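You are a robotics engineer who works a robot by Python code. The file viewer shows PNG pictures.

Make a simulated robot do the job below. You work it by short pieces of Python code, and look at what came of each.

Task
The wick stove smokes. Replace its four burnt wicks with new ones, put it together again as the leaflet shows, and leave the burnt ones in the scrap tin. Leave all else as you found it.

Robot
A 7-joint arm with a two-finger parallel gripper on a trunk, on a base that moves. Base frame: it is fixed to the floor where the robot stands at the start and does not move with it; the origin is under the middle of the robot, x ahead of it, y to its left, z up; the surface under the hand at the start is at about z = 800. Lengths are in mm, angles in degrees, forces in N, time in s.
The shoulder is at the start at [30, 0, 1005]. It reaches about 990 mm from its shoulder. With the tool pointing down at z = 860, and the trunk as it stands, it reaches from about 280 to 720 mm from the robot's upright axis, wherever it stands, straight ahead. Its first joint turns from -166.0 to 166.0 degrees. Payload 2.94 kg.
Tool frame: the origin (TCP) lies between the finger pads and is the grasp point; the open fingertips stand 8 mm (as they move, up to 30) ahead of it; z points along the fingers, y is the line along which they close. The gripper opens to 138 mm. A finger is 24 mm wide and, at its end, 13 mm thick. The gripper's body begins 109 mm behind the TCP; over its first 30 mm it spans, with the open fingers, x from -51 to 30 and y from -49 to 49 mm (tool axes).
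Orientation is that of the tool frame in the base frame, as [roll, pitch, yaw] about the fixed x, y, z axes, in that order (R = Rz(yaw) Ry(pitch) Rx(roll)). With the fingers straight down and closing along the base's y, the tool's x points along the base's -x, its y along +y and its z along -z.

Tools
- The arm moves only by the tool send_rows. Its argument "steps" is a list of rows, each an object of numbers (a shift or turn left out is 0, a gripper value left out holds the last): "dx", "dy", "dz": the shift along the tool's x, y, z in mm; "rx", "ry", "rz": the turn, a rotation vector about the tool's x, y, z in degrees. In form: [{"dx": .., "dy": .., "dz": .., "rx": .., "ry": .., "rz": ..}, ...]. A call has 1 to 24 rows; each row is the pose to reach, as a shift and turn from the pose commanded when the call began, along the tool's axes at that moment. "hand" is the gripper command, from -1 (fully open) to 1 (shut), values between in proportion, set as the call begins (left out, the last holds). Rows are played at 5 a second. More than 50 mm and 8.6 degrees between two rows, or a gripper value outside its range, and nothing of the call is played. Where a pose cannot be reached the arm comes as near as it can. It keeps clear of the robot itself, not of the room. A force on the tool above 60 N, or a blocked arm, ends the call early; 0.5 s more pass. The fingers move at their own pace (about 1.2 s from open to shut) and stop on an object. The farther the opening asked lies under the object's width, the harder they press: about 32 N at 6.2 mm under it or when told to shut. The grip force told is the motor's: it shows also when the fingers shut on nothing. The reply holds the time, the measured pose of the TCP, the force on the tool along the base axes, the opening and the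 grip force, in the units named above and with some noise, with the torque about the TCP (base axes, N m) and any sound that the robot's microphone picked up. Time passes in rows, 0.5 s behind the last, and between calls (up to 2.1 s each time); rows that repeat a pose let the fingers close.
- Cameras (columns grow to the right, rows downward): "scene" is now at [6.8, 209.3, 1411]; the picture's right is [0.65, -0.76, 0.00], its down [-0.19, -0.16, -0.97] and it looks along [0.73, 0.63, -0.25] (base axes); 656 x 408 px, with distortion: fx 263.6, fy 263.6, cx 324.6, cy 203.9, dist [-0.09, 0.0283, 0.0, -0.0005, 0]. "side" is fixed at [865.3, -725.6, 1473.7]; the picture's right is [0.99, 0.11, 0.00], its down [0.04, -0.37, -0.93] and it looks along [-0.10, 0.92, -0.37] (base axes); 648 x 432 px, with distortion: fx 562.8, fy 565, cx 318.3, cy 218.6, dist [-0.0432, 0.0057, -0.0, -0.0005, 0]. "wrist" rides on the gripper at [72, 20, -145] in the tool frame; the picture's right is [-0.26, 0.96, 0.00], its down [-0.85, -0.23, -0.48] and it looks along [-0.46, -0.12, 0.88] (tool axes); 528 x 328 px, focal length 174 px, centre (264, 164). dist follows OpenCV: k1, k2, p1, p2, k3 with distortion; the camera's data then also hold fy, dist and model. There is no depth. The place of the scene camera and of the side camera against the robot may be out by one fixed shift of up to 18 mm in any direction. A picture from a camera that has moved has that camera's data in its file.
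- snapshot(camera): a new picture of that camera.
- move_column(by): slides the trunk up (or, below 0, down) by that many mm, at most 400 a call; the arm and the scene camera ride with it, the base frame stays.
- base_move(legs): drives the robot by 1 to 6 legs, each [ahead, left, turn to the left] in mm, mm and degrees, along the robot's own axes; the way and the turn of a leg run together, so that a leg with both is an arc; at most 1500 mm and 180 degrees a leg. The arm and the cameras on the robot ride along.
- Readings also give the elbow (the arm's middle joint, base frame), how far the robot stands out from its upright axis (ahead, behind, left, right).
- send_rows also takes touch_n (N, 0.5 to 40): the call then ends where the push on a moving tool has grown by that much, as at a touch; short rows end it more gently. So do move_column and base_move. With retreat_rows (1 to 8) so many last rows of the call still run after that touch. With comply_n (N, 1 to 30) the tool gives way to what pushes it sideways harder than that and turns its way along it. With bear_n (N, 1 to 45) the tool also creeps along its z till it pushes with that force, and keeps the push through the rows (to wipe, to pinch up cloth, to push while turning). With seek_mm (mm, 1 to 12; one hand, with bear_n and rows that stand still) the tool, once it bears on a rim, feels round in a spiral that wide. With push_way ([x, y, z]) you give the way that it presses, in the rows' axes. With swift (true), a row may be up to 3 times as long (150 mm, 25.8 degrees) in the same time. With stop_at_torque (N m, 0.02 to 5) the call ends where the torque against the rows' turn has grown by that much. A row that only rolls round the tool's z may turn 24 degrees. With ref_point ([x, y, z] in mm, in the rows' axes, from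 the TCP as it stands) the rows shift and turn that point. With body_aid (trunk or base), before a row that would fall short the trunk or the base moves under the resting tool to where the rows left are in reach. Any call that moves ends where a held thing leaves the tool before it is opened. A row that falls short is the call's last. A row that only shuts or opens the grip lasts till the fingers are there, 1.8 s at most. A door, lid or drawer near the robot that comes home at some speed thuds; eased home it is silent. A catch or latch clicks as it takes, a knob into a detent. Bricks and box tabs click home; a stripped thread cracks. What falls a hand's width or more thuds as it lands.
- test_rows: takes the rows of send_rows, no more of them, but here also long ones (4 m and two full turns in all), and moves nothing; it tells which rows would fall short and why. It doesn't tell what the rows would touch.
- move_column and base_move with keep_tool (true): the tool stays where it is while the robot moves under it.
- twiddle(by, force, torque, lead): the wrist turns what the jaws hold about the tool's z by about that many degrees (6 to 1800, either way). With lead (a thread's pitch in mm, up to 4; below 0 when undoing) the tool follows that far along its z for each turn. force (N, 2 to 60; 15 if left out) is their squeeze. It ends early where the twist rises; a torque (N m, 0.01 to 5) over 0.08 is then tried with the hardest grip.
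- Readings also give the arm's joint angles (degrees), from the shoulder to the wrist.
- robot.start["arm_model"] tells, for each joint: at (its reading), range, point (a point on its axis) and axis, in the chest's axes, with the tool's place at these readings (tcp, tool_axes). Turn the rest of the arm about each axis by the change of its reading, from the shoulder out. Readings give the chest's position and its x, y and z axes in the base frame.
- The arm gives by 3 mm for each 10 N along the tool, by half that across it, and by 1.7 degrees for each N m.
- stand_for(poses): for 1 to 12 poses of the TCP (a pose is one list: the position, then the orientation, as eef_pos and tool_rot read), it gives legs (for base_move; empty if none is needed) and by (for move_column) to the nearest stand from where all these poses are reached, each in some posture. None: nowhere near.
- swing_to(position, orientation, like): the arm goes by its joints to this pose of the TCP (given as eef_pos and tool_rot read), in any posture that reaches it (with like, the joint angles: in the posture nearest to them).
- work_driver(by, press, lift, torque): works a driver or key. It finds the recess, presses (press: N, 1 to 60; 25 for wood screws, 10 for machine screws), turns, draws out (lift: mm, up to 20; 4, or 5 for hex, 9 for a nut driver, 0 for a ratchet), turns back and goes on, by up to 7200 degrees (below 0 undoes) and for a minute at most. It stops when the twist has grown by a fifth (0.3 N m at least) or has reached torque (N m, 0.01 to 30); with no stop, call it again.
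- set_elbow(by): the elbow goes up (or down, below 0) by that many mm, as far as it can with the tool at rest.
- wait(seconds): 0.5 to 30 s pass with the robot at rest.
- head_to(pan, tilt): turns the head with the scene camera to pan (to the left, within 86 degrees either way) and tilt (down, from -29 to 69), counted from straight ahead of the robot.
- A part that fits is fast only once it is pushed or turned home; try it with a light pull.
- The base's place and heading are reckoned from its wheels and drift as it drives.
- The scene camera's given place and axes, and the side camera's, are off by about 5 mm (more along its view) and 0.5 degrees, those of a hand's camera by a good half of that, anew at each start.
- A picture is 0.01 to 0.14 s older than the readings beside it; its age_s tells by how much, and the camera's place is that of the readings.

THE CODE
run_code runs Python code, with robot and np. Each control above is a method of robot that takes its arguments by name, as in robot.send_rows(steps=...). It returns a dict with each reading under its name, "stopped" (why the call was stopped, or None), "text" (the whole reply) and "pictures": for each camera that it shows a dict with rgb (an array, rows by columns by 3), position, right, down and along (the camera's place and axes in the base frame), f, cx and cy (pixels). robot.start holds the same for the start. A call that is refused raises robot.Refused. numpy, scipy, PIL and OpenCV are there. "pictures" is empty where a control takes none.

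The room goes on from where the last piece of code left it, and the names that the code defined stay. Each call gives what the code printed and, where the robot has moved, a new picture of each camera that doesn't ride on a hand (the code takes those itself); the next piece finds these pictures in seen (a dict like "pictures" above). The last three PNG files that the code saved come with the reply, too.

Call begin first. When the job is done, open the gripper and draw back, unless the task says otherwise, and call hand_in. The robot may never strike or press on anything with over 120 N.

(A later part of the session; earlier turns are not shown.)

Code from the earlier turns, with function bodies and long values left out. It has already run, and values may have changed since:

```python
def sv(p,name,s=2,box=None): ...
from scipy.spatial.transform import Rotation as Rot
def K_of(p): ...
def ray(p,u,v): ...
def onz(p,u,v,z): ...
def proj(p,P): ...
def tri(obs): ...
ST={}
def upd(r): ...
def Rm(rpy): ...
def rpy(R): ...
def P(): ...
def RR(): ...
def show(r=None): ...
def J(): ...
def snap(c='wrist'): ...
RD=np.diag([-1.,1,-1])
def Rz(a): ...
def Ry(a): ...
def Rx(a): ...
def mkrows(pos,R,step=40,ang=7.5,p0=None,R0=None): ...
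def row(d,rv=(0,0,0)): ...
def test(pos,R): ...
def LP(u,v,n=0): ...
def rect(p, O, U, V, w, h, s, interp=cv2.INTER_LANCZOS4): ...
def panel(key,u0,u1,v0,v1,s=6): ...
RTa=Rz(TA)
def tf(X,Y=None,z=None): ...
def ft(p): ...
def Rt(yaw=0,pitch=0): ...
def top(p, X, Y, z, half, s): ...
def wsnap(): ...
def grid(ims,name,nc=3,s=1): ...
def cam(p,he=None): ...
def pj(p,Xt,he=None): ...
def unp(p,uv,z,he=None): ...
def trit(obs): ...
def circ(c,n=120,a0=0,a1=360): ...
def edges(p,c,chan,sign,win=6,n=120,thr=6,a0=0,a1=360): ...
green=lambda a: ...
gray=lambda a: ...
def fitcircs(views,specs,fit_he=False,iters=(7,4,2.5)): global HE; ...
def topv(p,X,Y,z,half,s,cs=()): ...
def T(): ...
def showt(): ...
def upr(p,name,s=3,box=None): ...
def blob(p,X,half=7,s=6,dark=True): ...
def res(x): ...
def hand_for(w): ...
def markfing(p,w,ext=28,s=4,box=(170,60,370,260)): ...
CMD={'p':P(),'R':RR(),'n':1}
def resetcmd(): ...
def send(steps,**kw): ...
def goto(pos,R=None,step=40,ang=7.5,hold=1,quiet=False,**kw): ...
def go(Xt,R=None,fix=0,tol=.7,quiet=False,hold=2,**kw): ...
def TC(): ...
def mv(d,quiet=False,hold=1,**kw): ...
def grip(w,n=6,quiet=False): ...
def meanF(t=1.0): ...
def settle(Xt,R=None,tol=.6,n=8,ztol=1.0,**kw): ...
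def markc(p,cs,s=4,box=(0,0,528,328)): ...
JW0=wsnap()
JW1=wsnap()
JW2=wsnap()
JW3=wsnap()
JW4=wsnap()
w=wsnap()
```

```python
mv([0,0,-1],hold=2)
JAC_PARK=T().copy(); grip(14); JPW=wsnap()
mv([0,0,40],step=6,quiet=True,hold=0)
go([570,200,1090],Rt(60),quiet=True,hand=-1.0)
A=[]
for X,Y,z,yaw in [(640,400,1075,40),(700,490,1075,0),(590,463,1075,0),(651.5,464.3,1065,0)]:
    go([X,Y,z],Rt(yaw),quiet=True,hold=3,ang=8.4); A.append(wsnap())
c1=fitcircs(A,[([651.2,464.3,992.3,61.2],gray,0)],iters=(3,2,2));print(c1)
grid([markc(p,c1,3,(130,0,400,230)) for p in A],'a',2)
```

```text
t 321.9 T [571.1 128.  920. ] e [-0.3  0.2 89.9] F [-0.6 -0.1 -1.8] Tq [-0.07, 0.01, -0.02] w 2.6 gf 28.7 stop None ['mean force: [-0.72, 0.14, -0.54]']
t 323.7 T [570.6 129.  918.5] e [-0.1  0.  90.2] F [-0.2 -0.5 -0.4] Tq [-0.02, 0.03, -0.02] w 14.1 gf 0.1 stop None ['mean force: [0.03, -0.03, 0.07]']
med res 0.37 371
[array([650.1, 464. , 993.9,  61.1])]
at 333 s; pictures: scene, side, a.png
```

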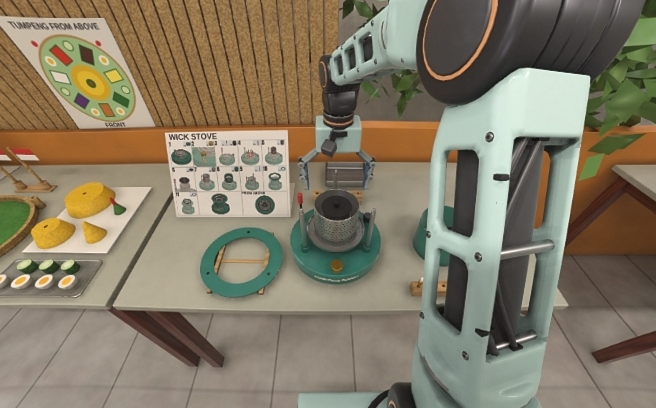

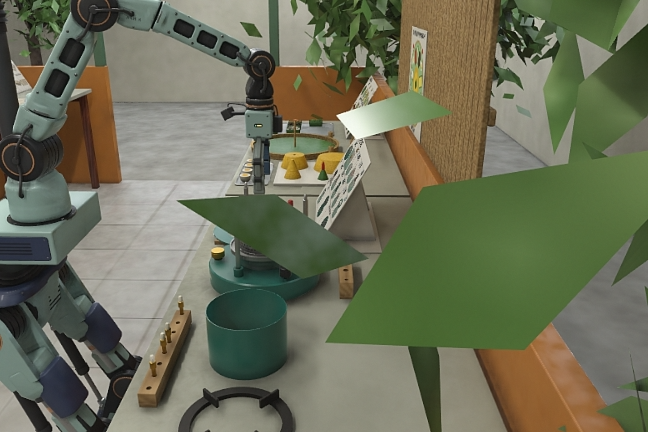

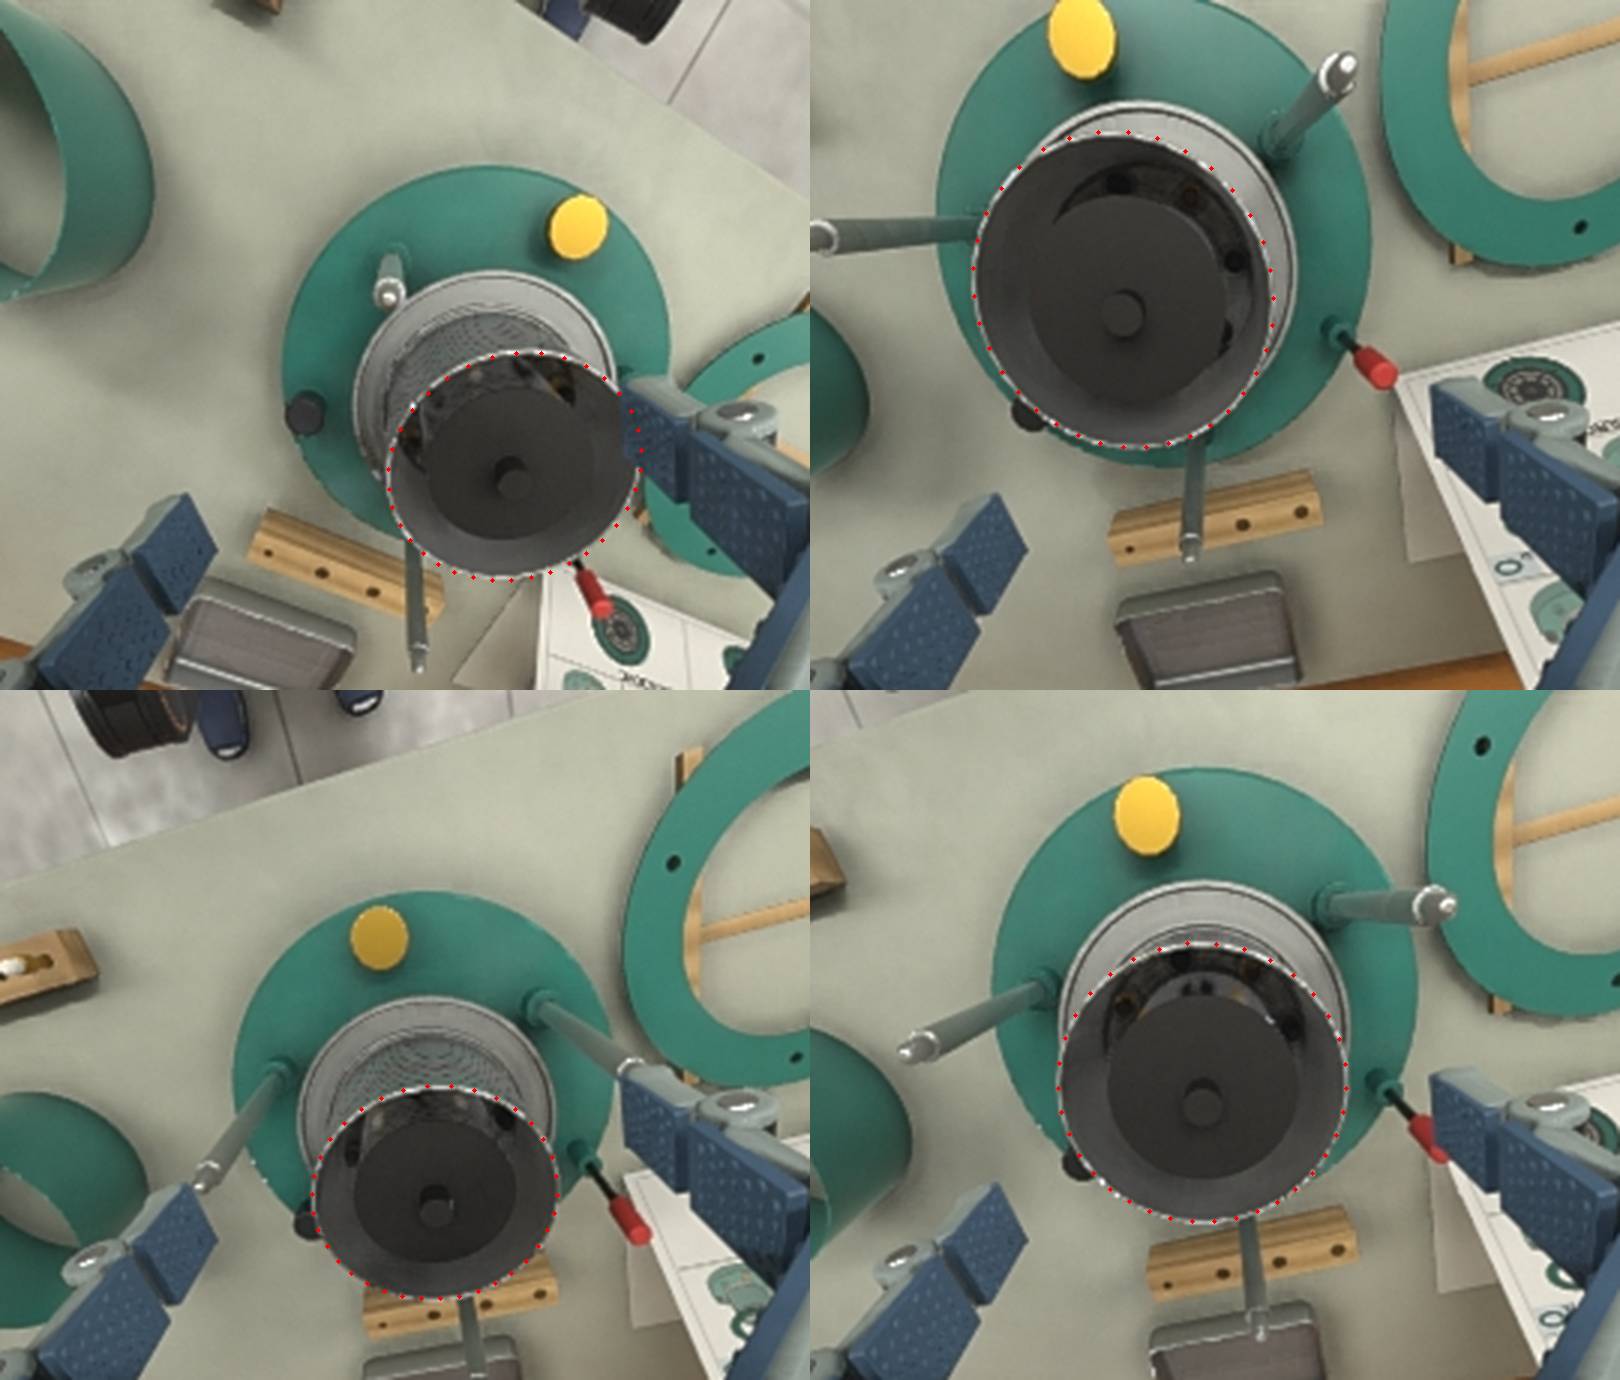

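```python
go([651,464.2,1015],Rt(0),step=8,touch_n=3,fix=1)
go([651,464.2,986],Rt(0),step=3,touch_n=3)
settle([651,464.2,986],Rt(0),touch_n=3)
OW0=wsnap()
grip(127,n=3,quiet=True);grip(112); OUT_PICK=T().copy(); OW1=wsnap()
grid([OW0,OW1],'w',1,2.2)
```

```text
t 336.5 T [ 651.   464.2 1015.5] e [ 0.1 -0.1  0.1] F [0.  0.2 0.2] Tq [0.01, -0.02, -0.02] w 137.9 gf 0.0 stop None ['mean force: [-0.19, -0.56, 0.01]']
t 339.1 T [649.9 466.3 985.9] e [ 0.  -0.1  0.1] F [-0.3  0.7 -0.8] Tq [0.01, 0.01, 0.02] w 137.9 gf 0.0 stop None ['mean force: [-0.04, 0.16, 0.05]']
settle [[1.1, -2.1, 0.1], [0.1, -1.1, 0.4], [0.5, -0.0, 0.5]]
t 340.5 T [650.5 464.2 985.5] e [ 0.1 -0.1  0.1] F [ 0.  -0.6 -0.6] Tq [0.02, 0.03, 0.02] w 137.9 gf 0.1 stop None []
t 343.7 T [650.5 464.2 985.8] e [-0.  -0.1 -0.4] F [0.9 1.3 0.2] Tq [-0.01, 0.02, 0.01] w 122.3 gf 31.9 stop None ['mean force: [0.1, -0.07, 0.65]']
at 344 s; pictures: scene, side, w.png
```

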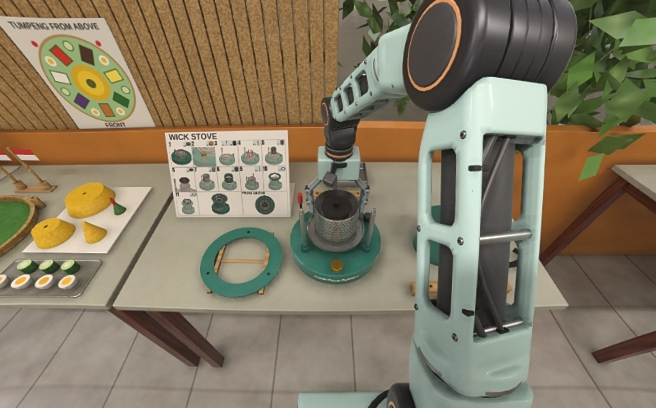

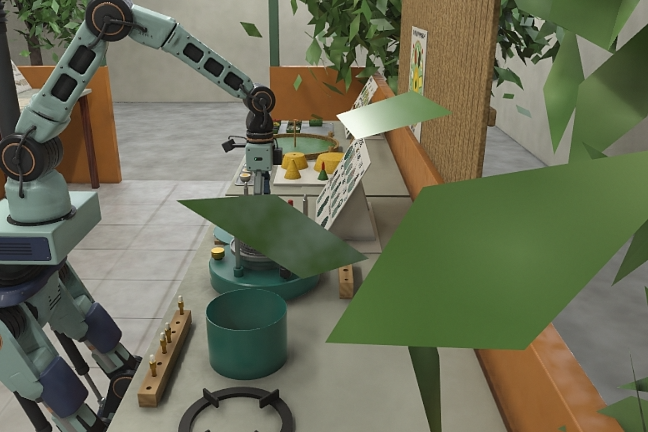

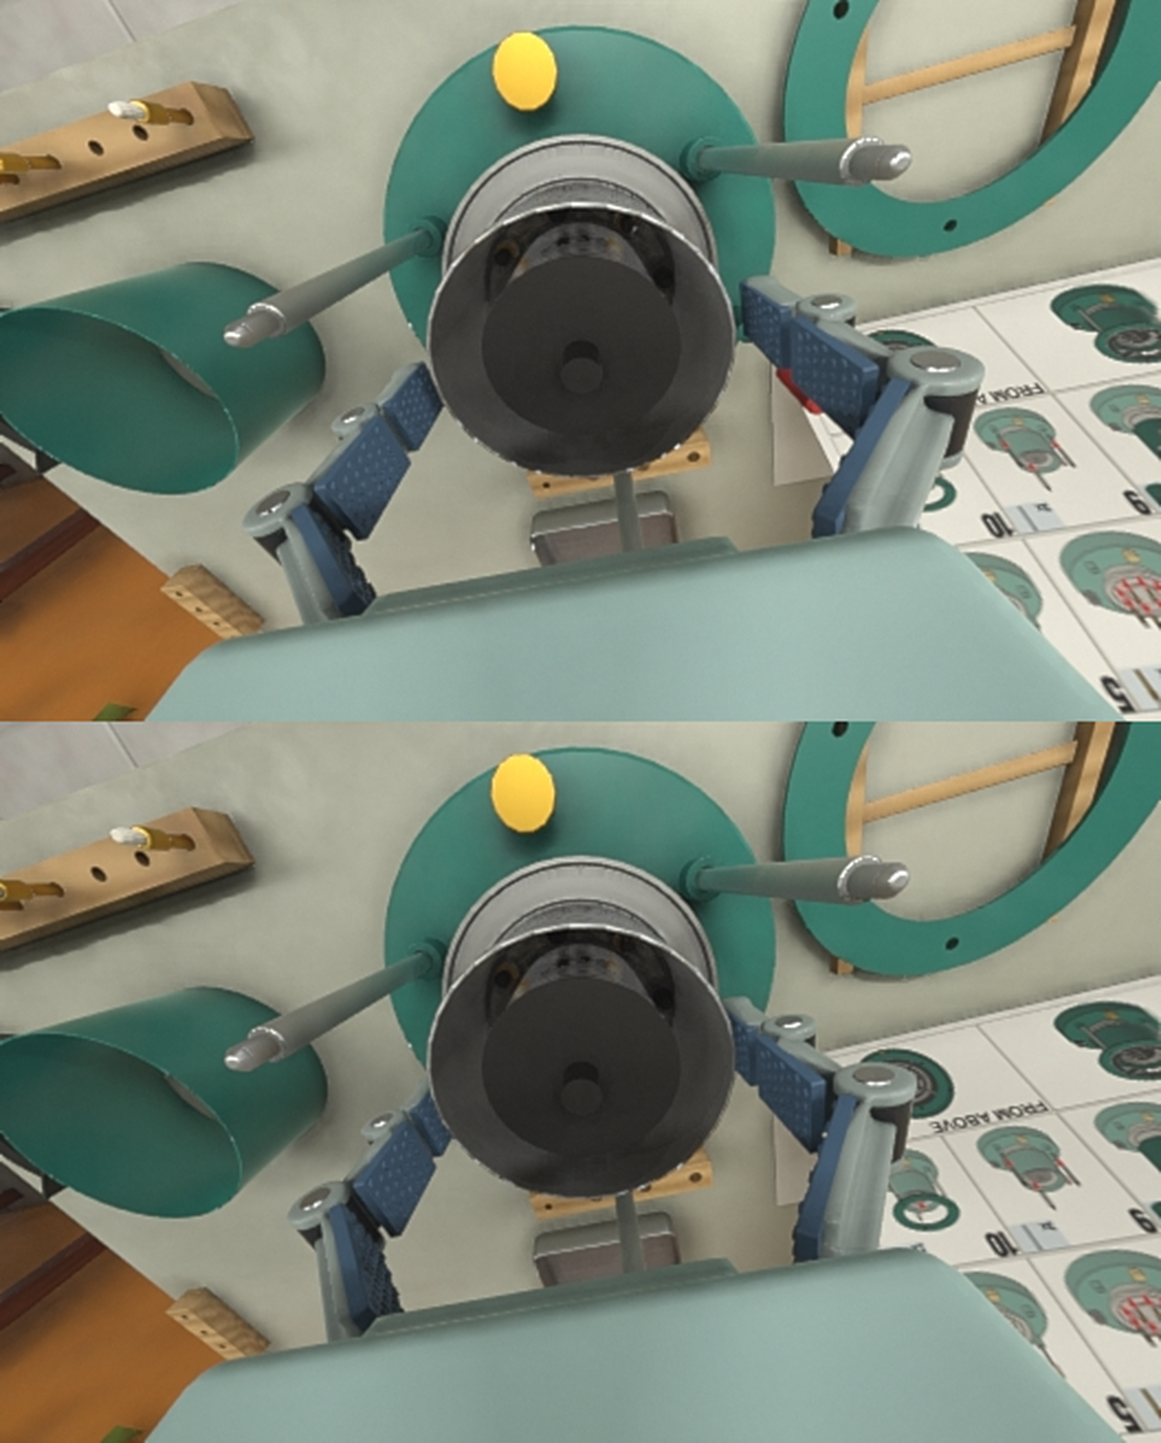

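```python
go([650.5,464.2,1000],Rt(0),step=1.5,touch_n=5,hold=3)
if not ST['stopped']:
    go([650.5,464.2,1060],Rt(0),step=4,touch_n=3,quiet=True)
if not ST['stopped']:
    go([650.5,464.2,1148],Rt(0),step=6,touch_n=3)
OW2=wsnap();sv(OW2,'w',2.5)
```

```text
t 346.5 T [ 651.5  462.6 1000.5] e [ 0.1 -0.1 -0.4] F [ 0.8 -0.1 -2.5] Tq [-0.02, -0.01, -0.01] w 122.3 gf 31.7 stop None ['mean force: [-0.03, -0.26, -1.74]']
t 354.5 T [ 650.2  464.5 1148.9] e [0.2 0.1 0.1] F [-0.3 -0.2 -2.9] Tq [0.01, 0.01, -0.02] w 122.3 gf 31.9 stop None ['mean force: [-0.48, 0.1, -1.6]']
at 355 s; pictures: scene, side, w.png
```

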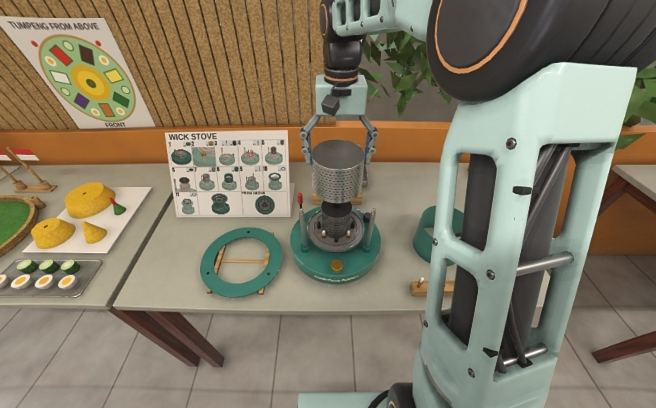

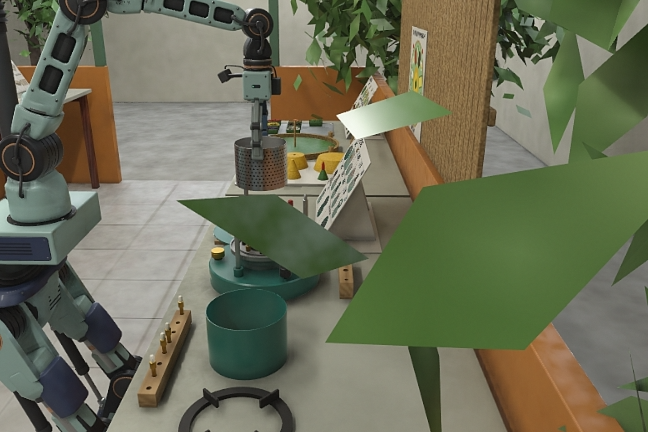

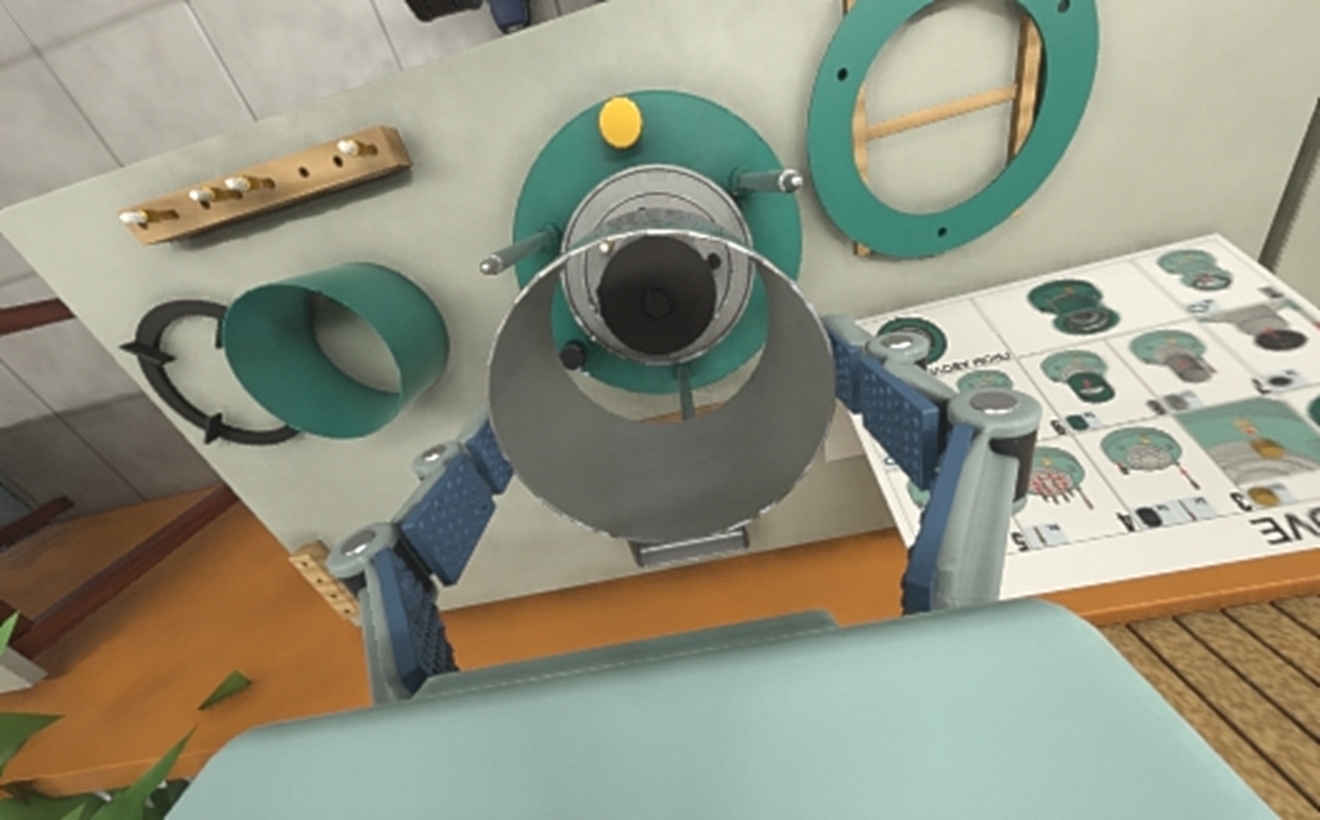

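```python
go([700,262,1148],Rt(0),step=22,quiet=True,hold=0)
go([777,258,1040],Rt(0),step=20,quiet=True,hold=0)
go([777,258,935],Rt(0),step=15);J()
w=wsnap();sv(w,'w',2)
go([777,258,902],Rt(0),step=4,touch_n=2.5,quiet=True)
if not ST['stopped']: mv([0,0,-20],step=1,touch_n=2.5,hold=0)
print(meanF())
```

```text
t 361.1 T [778.6 257.2 937.7] e [-0.4  0.3  0.1] F [ 0.1 -0.  -1.7] Tq [-0.02, 0.01, -0.04] w 122.3 gf 31.9 stop None ['mean force: [0.18, 0.18, -2.02]']
J [15.9, 55.3, 11.0, 61.5, -10.4, 64.2, -5.3] elbow [417.2, 341.5, 1334.1] base [75.7, 384.7, 6.2] trunk [-374.0, 80.0]
t 366.5 T [776.  258.8 891.7] e [ 0.2 -0.2  0.2] F [0.2 0.4 0. ] Tq [-0.06, 0.08, -0.04] w 122.3 gf 32.0 stop stopped in row 13: the force on the tool changed by as much as was asked; the commanded pose now lies on the row's line, as far along as the tool got ["stopped in row 13: the force on the tool changed by as much as was asked; the commanded pose now lies on the row's line, as far along as the tool got"]
[ 0.3  0.  -0.1]
at 368 s; pictures: scene, side, w.png
```

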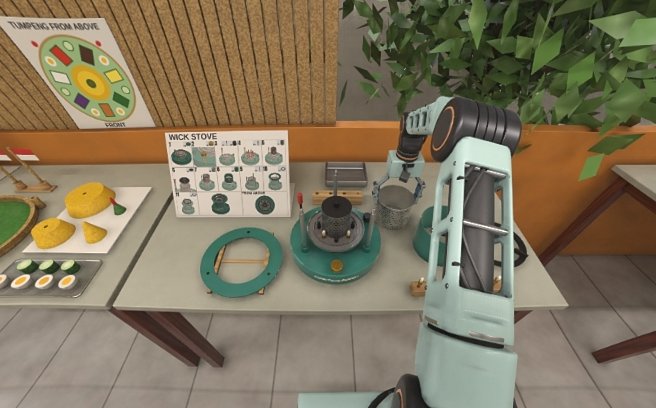

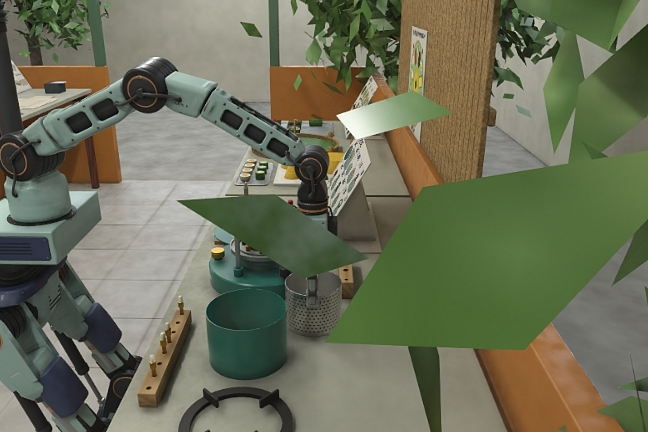

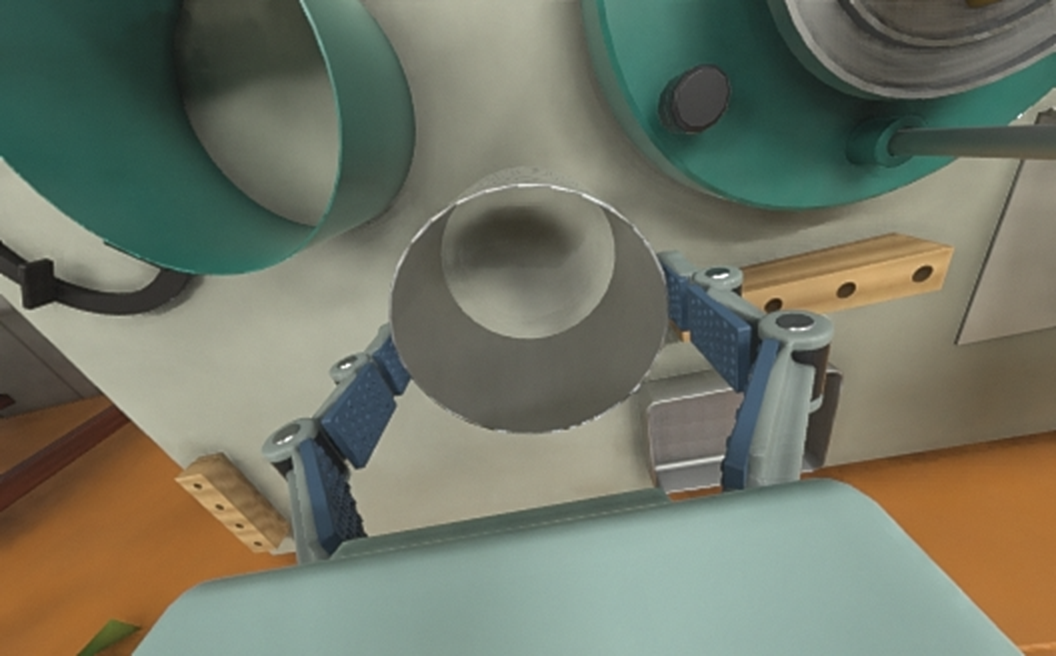

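```python
OUT_PARK=T().copy(); grip(138); OPW=wsnap()
mv([0,0,40],step=6,quiet=True,hold=0)
go([740,280,1085],Rt(0),quiet=True,hold=0)
A=[]
for X,Y,z,yaw in [(640,400,1070,40),(700,490,1070,0),(590,463,1070,0),(651.5,464.3,1060,-90),(651.5,464.3,1060,90),(651.5,464.3,1060,0)]:
    go([X,Y,z],Rt(yaw),quiet=True,hold=3,ang=8.4); A.append(wsnap())
c2=fitcircs(A,[([651,464.2,980,42],gray,1)],iters=(4,3,2));print(c2)
grid([topv(p,651,464.2,1000,100,2.7) for p in A],'a',3)
grid([markc(p,c2,4,(170,30,370,210)) for p in (A[0],A[2])],'b',2)
```

```text
t 369.2 T [776.8 256.3 893.6] e [ 0.2 -0.2  0.2] F [ 0.7  0.4 -0.3] Tq [-0.02, -0.01, 0.04] w 138.2 gf 0.1 stop None ['mean force: [0.13, 0.13, 0.1]']
med res 0.32 630
[array([650.5, 463.5, 985.6,  41.8])]
at 385 s; pictures: scene, side, a.png, b.png
```

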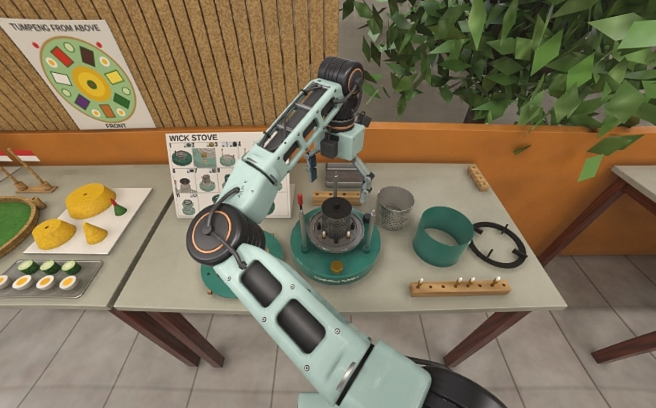

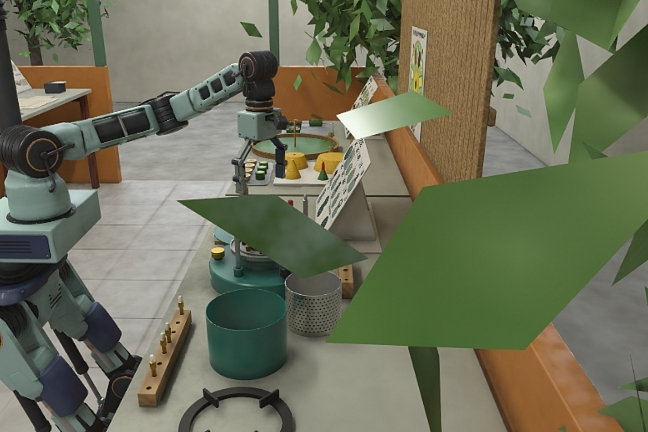

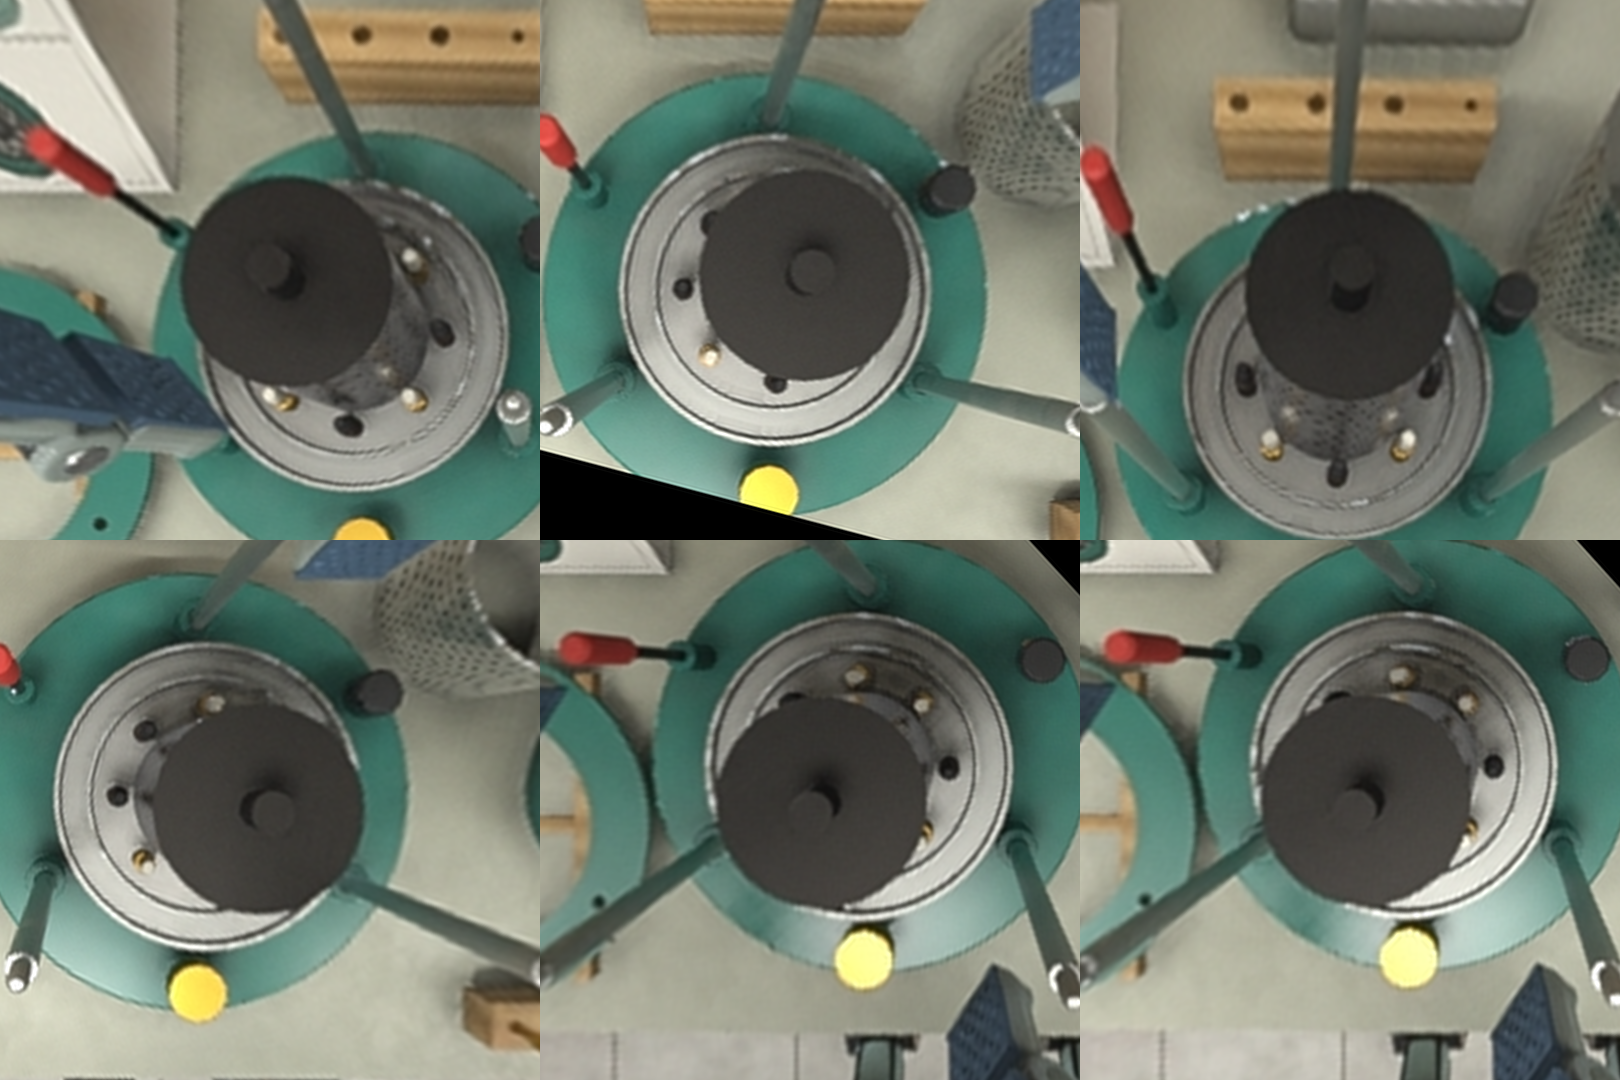

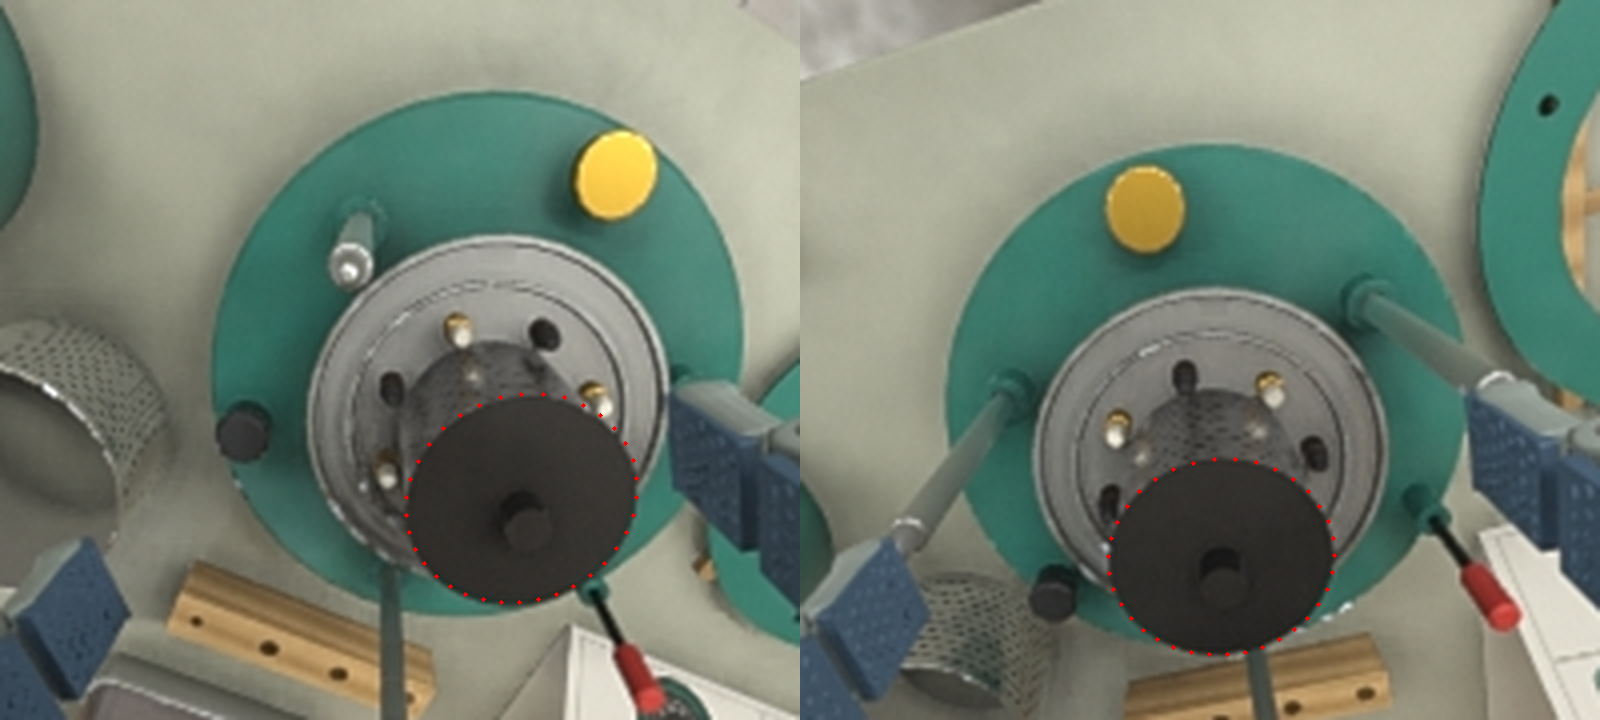

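```python
upd(robot.wait(seconds=.5));showt();J();print(ST['text'][-400:]);print(TC(),rpy(RTa.T@CMD['R']@RD.T))
for p in A: print(ft(p['tp']),rpy(RTa.T@p['tR']@RD.T))
```

```text
t 385.6 T [ 649.3  464.8 1059.7] e [  0.2  -0.2 146.8] F [-0.2  0.7  0.1] Tq [-0.02, 0.0, -0.01] w 138.2 gf 0.1 stop None ['mean force: [0.18, -0.21, -0.6]']
J [-53.3, 88.1, -114.5, 92.4, 86.5, 114.6, 172.8] elbow [312.0, 682.8, 1184.4] base [75.7, 384.7, 6.2] trunk [-378.0, 75.0]
01]
grip_width: 138.2
finger_force: 0.1
joint angles: [-53.3, 88.1, -114.5, 92.4, 86.5, 114.6, 172.8]
elbow: [312.0, 682.8, 1184.4]
trunk travel left (down, up): [-378.0, 75.0]
robot x, y, heading: [75.7, 384.7, 6.2]
stands out: [606.0, 283.0, 341.0, 283.0]
chest position: [74.6, 387.0, 1158.3]
chest axes: [[0.9943, 0.1063, 0.0], [-0.1063, 0.9943, 0.0], [0.0, 0.0, 1.0]]
head pan, tilt: [0.1, 44.9]
[ 651.   464.4 1059.9] [ 0.1  0.  51.3]
[ 639.9  402.  1070.2] [-0.1  0.  40. ]
[ 702.1  487.5 1068.5] [-0.2  0.1 -0.1]
[ 591.   464.1 1065.8] [-0.2  0.  -0.1]
[ 650.5  464.3 1059.4] [ -0.1   0.1 -90.1]
[ 650.6  465.5 1058.7] [  0.1  -0.2 147.3]
[ 649.3  464.8 1059.7] [  0.2  -0.2 146.7]
at 386 s; pictures: scene, side
```

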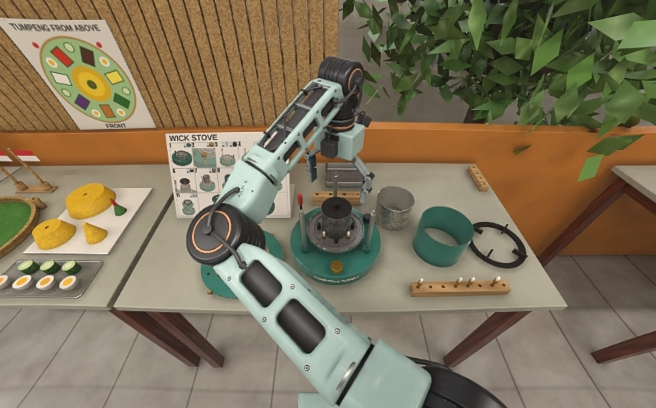

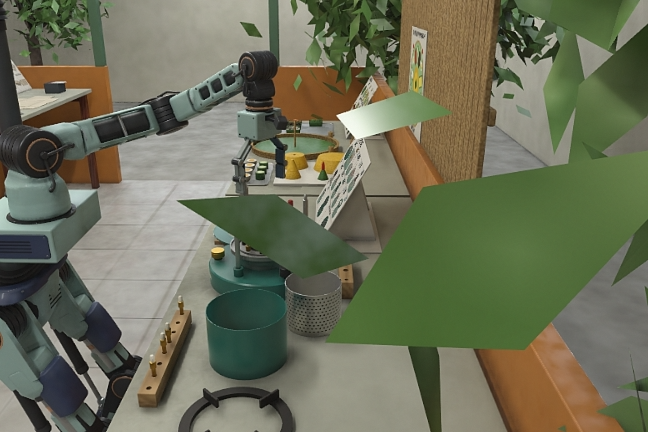

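```python
r=upd(robot.send_rows(steps=[row((0,0,-10*(i+1))) for i in range(4)]));showt();J()
r=upd(robot.send_rows(steps=[row((0,0,0),(0,0,-7.5*(i+1))) for i in range(14)]));showt();J()
r=upd(robot.send_rows(steps=[row((0,0,0),(0,0,-7.5*(i+1))) for i in range(14)]));showt();J()
resetcmd()
```

```text
t 387.0 T [ 648.9  460.9 1098.9] e [  0.2  -0.3 147.3] F [-0.7  0.1 -0.1] Tq [-0.02, 0.01, 0.01] w 138.2 gf 0.1 stop None []
J [-52.7, 83.4, -115.4, 89.7, 82.5, 115.4, 172.4] elbow [315.1, 678.4, 1219.5] base [75.7, 384.7, 6.2] trunk [-378.0, 75.0]
t 390.3 T [ 647.8  465.5 1098.8] e [  -0.2   -0.3 -107.8] F [ 0.1 -0.1 -0.9] Tq [-0.05, 0.03, -0.01] w 138.2 gf 0.1 stop None []
J [-58.9, 57.6, -89.7, 89.2, 57.3, 90.5, 77.4] elbow [263.3, 649.7, 1350.6] base [75.7, 384.7, 6.2] trunk [-378.0, 75.0]
t 393.5 T [ 648.9  464.8 1099.3] e [ 0.1  0.3 -2.9] F [0.1 0.1 0.1] Tq [-0.01, 0.01, 0.04] w 138.2 gf 0.1 stop None []
J [-55.7, 43.0, -72.3, 89.0, 41.4, 79.0, -17.6] elbow [251.9, 595.1, 1414.2] base [75.7, 384.7, 6.2] trunk [-378.0, 75.0]
at 393 s; pictures: scene, side
```

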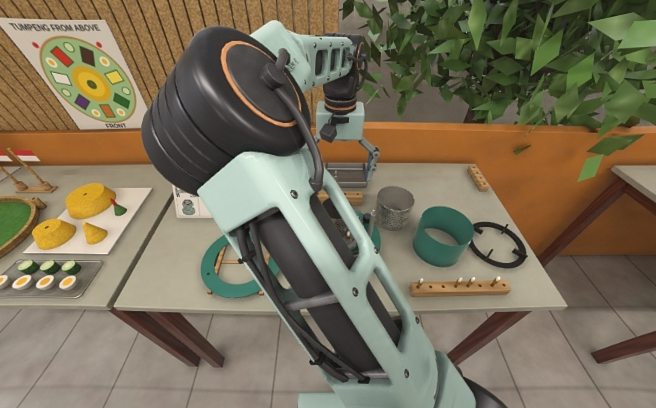

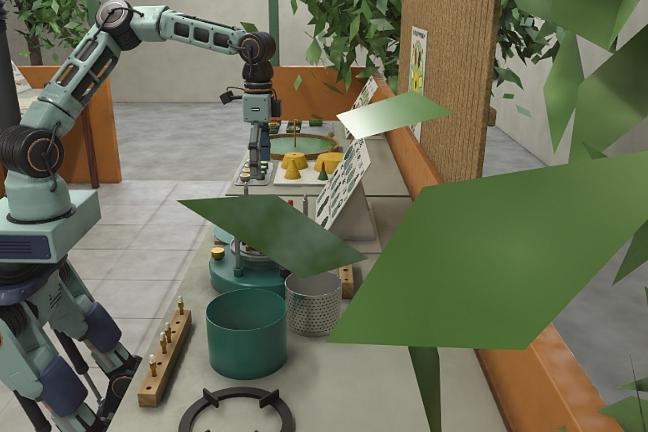

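```python
upd(robot.set_elbow(by=100));J();resetcmd()
def send(steps,**kw):
    r=upd(robot.send_rows(steps=steps,**kw))
    if r['stopped'] or any(k in kw for k in('comply_n','bear_n','seek_mm','body_aid')): resetcmd(); return r
    l=steps[-1]; d=np.array([l['dx'],l['dy'],l['dz']]); rv=np.array([l['rx'],l['ry'],l['rz']])
    pp=CMD['p']+CMD['R']@d; Rp=CMD['R']@Rot.from_rotvec(rv,degrees=True).as_matrix()
    L=np.linalg.norm(d)
    if np.linalg.norm(P()-pp)>9 or Rot.from_matrix(RR()@Rp.T).magnitude()>np.radians(3):
        resetcmd(); showt(); raise RuntimeError('off command %s'%ft(P()-pp))
    if L<.05 and np.linalg.norm(rv)<.05: return r
    CMD['n']=min(CMD['n']+1,4) if L<120 else 2
    g=1/CMD['n']
    CMD['p']=pp+g*(P()-pp); CMD['R']=Rot.from_rotvec(.35*Rot.from_matrix(RR()@Rp.T).as_rotvec()).as_matrix()@Rp
    return r
def goto(pos,R=None,step=40,ang=8.2,hold=1,quiet=False,**kw):
    for it in range(8):
        d,rv,n=mkrows(pos,R,step,ang,CMD['p'],CMD['R'])
        assert np.linalg.norm(rv)<140,'turn too long'
        m=min(n,24-hold)
        rows=[row(d*(i+1)/n,rv*(i+1)/n) for i in range(m)]
        if m==n: rows+=[rows[-1]]*hold
        r=send(rows,**kw)
        if r['stopped'] or m==n: break
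    return r
CAPV=A[:5]
c2=fitcircs(CAPV,[([650.5,463.5,985.6,41.8],gray,1)],iters=(3,2));print(c2)
print(trit([(A[0],170+527/4-.5,30+527/4-.5),(A[2],170+(1222-800)/4-.5,30+584/4-.5)]))
grip(30,quiet=True)
go([650.8,463.8,1040],Rt(0),step=12,fix=2)
w=wsnap();sv(markc(w,c2,6,(180,70,360,220)),'w',1)
```

```text
J [-31.5, 25.9, -28.9, 89.1, 13.1, 68.7, 3.1] elbow [261.5, 487.2, 1469.5] base [75.7, 384.7, 6.2] trunk [-378.0, 75.0]
med res 0.27 549
[array([650.4, 463.6, 985.9,  41.7])]
(array([650.9, 463.2, 999.7]), [0.8, 0.8])
t 400.3 T [ 651.5  462.9 1040.1] e [-0.1  0.1  0. ] F [ 0.7 -1.4  0.5] Tq [0.02, -0.0, -0.01] w 29.5 gf 0.1 stop None ['mean force: [0.04, 0.04, 0.25]']
at 400 s; pictures: scene, side, w.png
```

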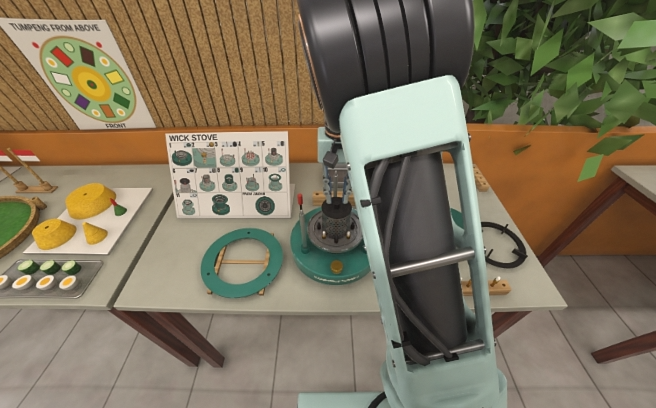

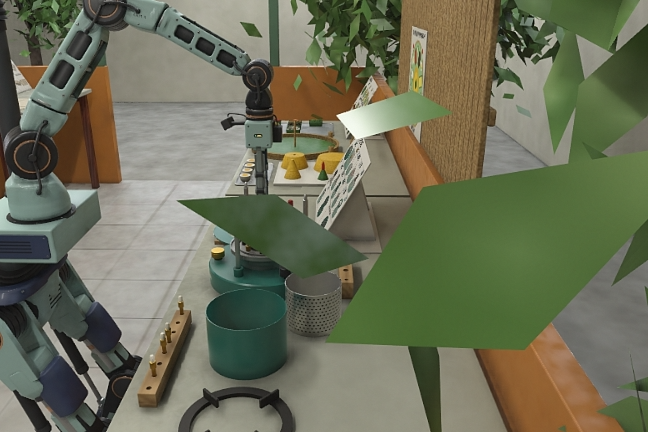

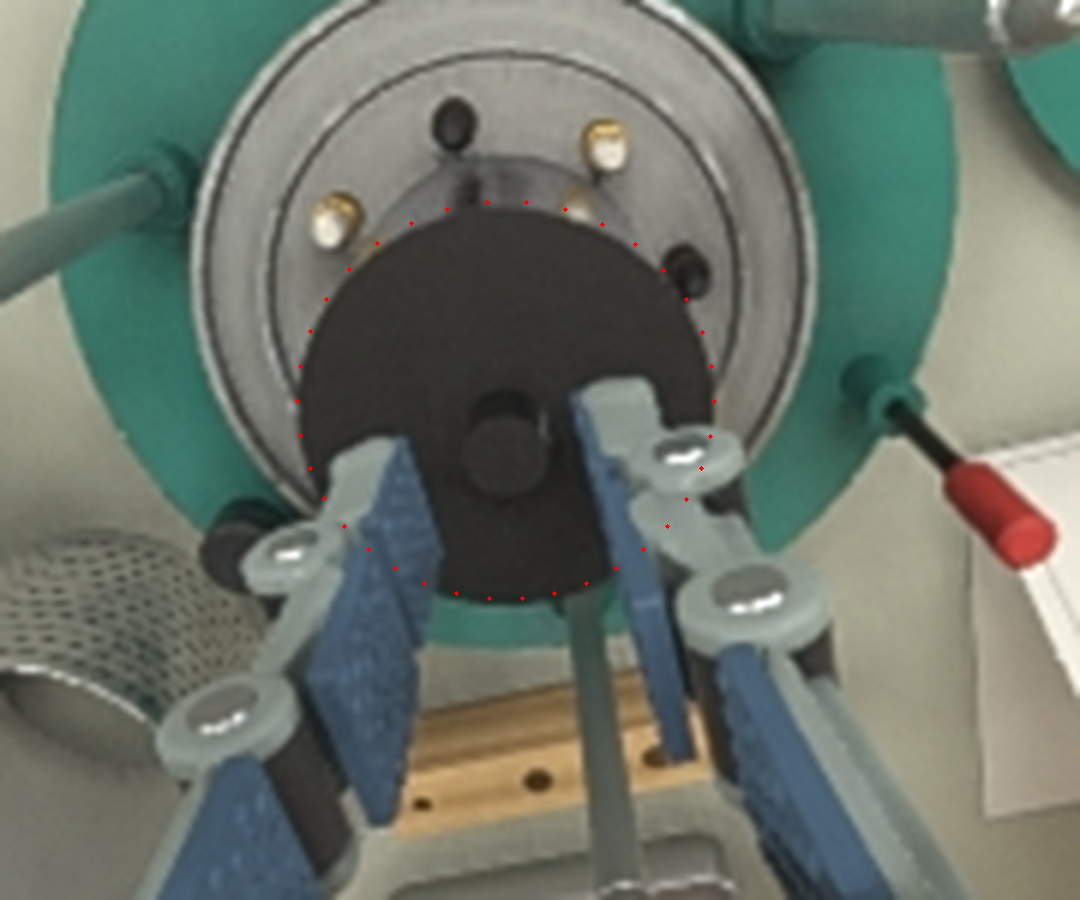

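```python
go([651.2,463.7,1017],Rt(0),step=2.5,touch_n=3)
settle([651.2,463.7,1017],Rt(0),touch_n=3,tol=.7)
grip(19,n=3,quiet=True);grip(0); CAP_PICK=T().copy(); CW1=wsnap()
mv([0,0,15],step=1.5,touch_n=5,hold=4); CW2=wsnap()
grid([p['rgb'][70:220,180:360] for p in (CW1,CW2)],'w',2,4)
```

```text
t 402.9 T [ 651.4  464.9 1016.4] e [0.  0.1 0. ] F [-0.1 -0.3 -0.9] Tq [-0.02, 0.0, 0.0] w 29.5 gf 0.0 stop None ['mean force: [0.28, -0.1, 0.1]']
settle [[-0.2, -1.2, 0.6], [0.2, -0.8, 1.5], [-0.6, -0.5, 0.6], [-0.3, -0.9, 1.9], [-0.5, -0.4, 0.7], [-0.6, -0.4, 0.7], [1.7, 2.2, 0.3], [-0.8, -1.1, -0.3]]
t 408.2 T [ 649.6  462.2 1017.5] e [-0.   0.   0.1] F [0.1 0.6 0.2] Tq [0.0, 0.01, 0.02] w 29.5 gf 0.0 stop None []
t 410.9 T [ 649.7  462.4 1017.4] e [-0.1  0.   0.1] F [0.4 0.9 0.4] Tq [0.02, -0.01, -0.02] w 16.0 gf 32.2 stop None ['mean force: [-0.23, 0.58, 0.1]']
t 413.9 T [ 650.4  460.9 1032.1] e [-0.   0.   0.1] F [-0.4 -0.3 -0.2] Tq [0.0, 0.01, 0.01] w 16.0 gf 31.8 stop None ['mean force: [0.08, 0.12, -0.85]']
at 414 s; pictures: scene, side, w.png
```

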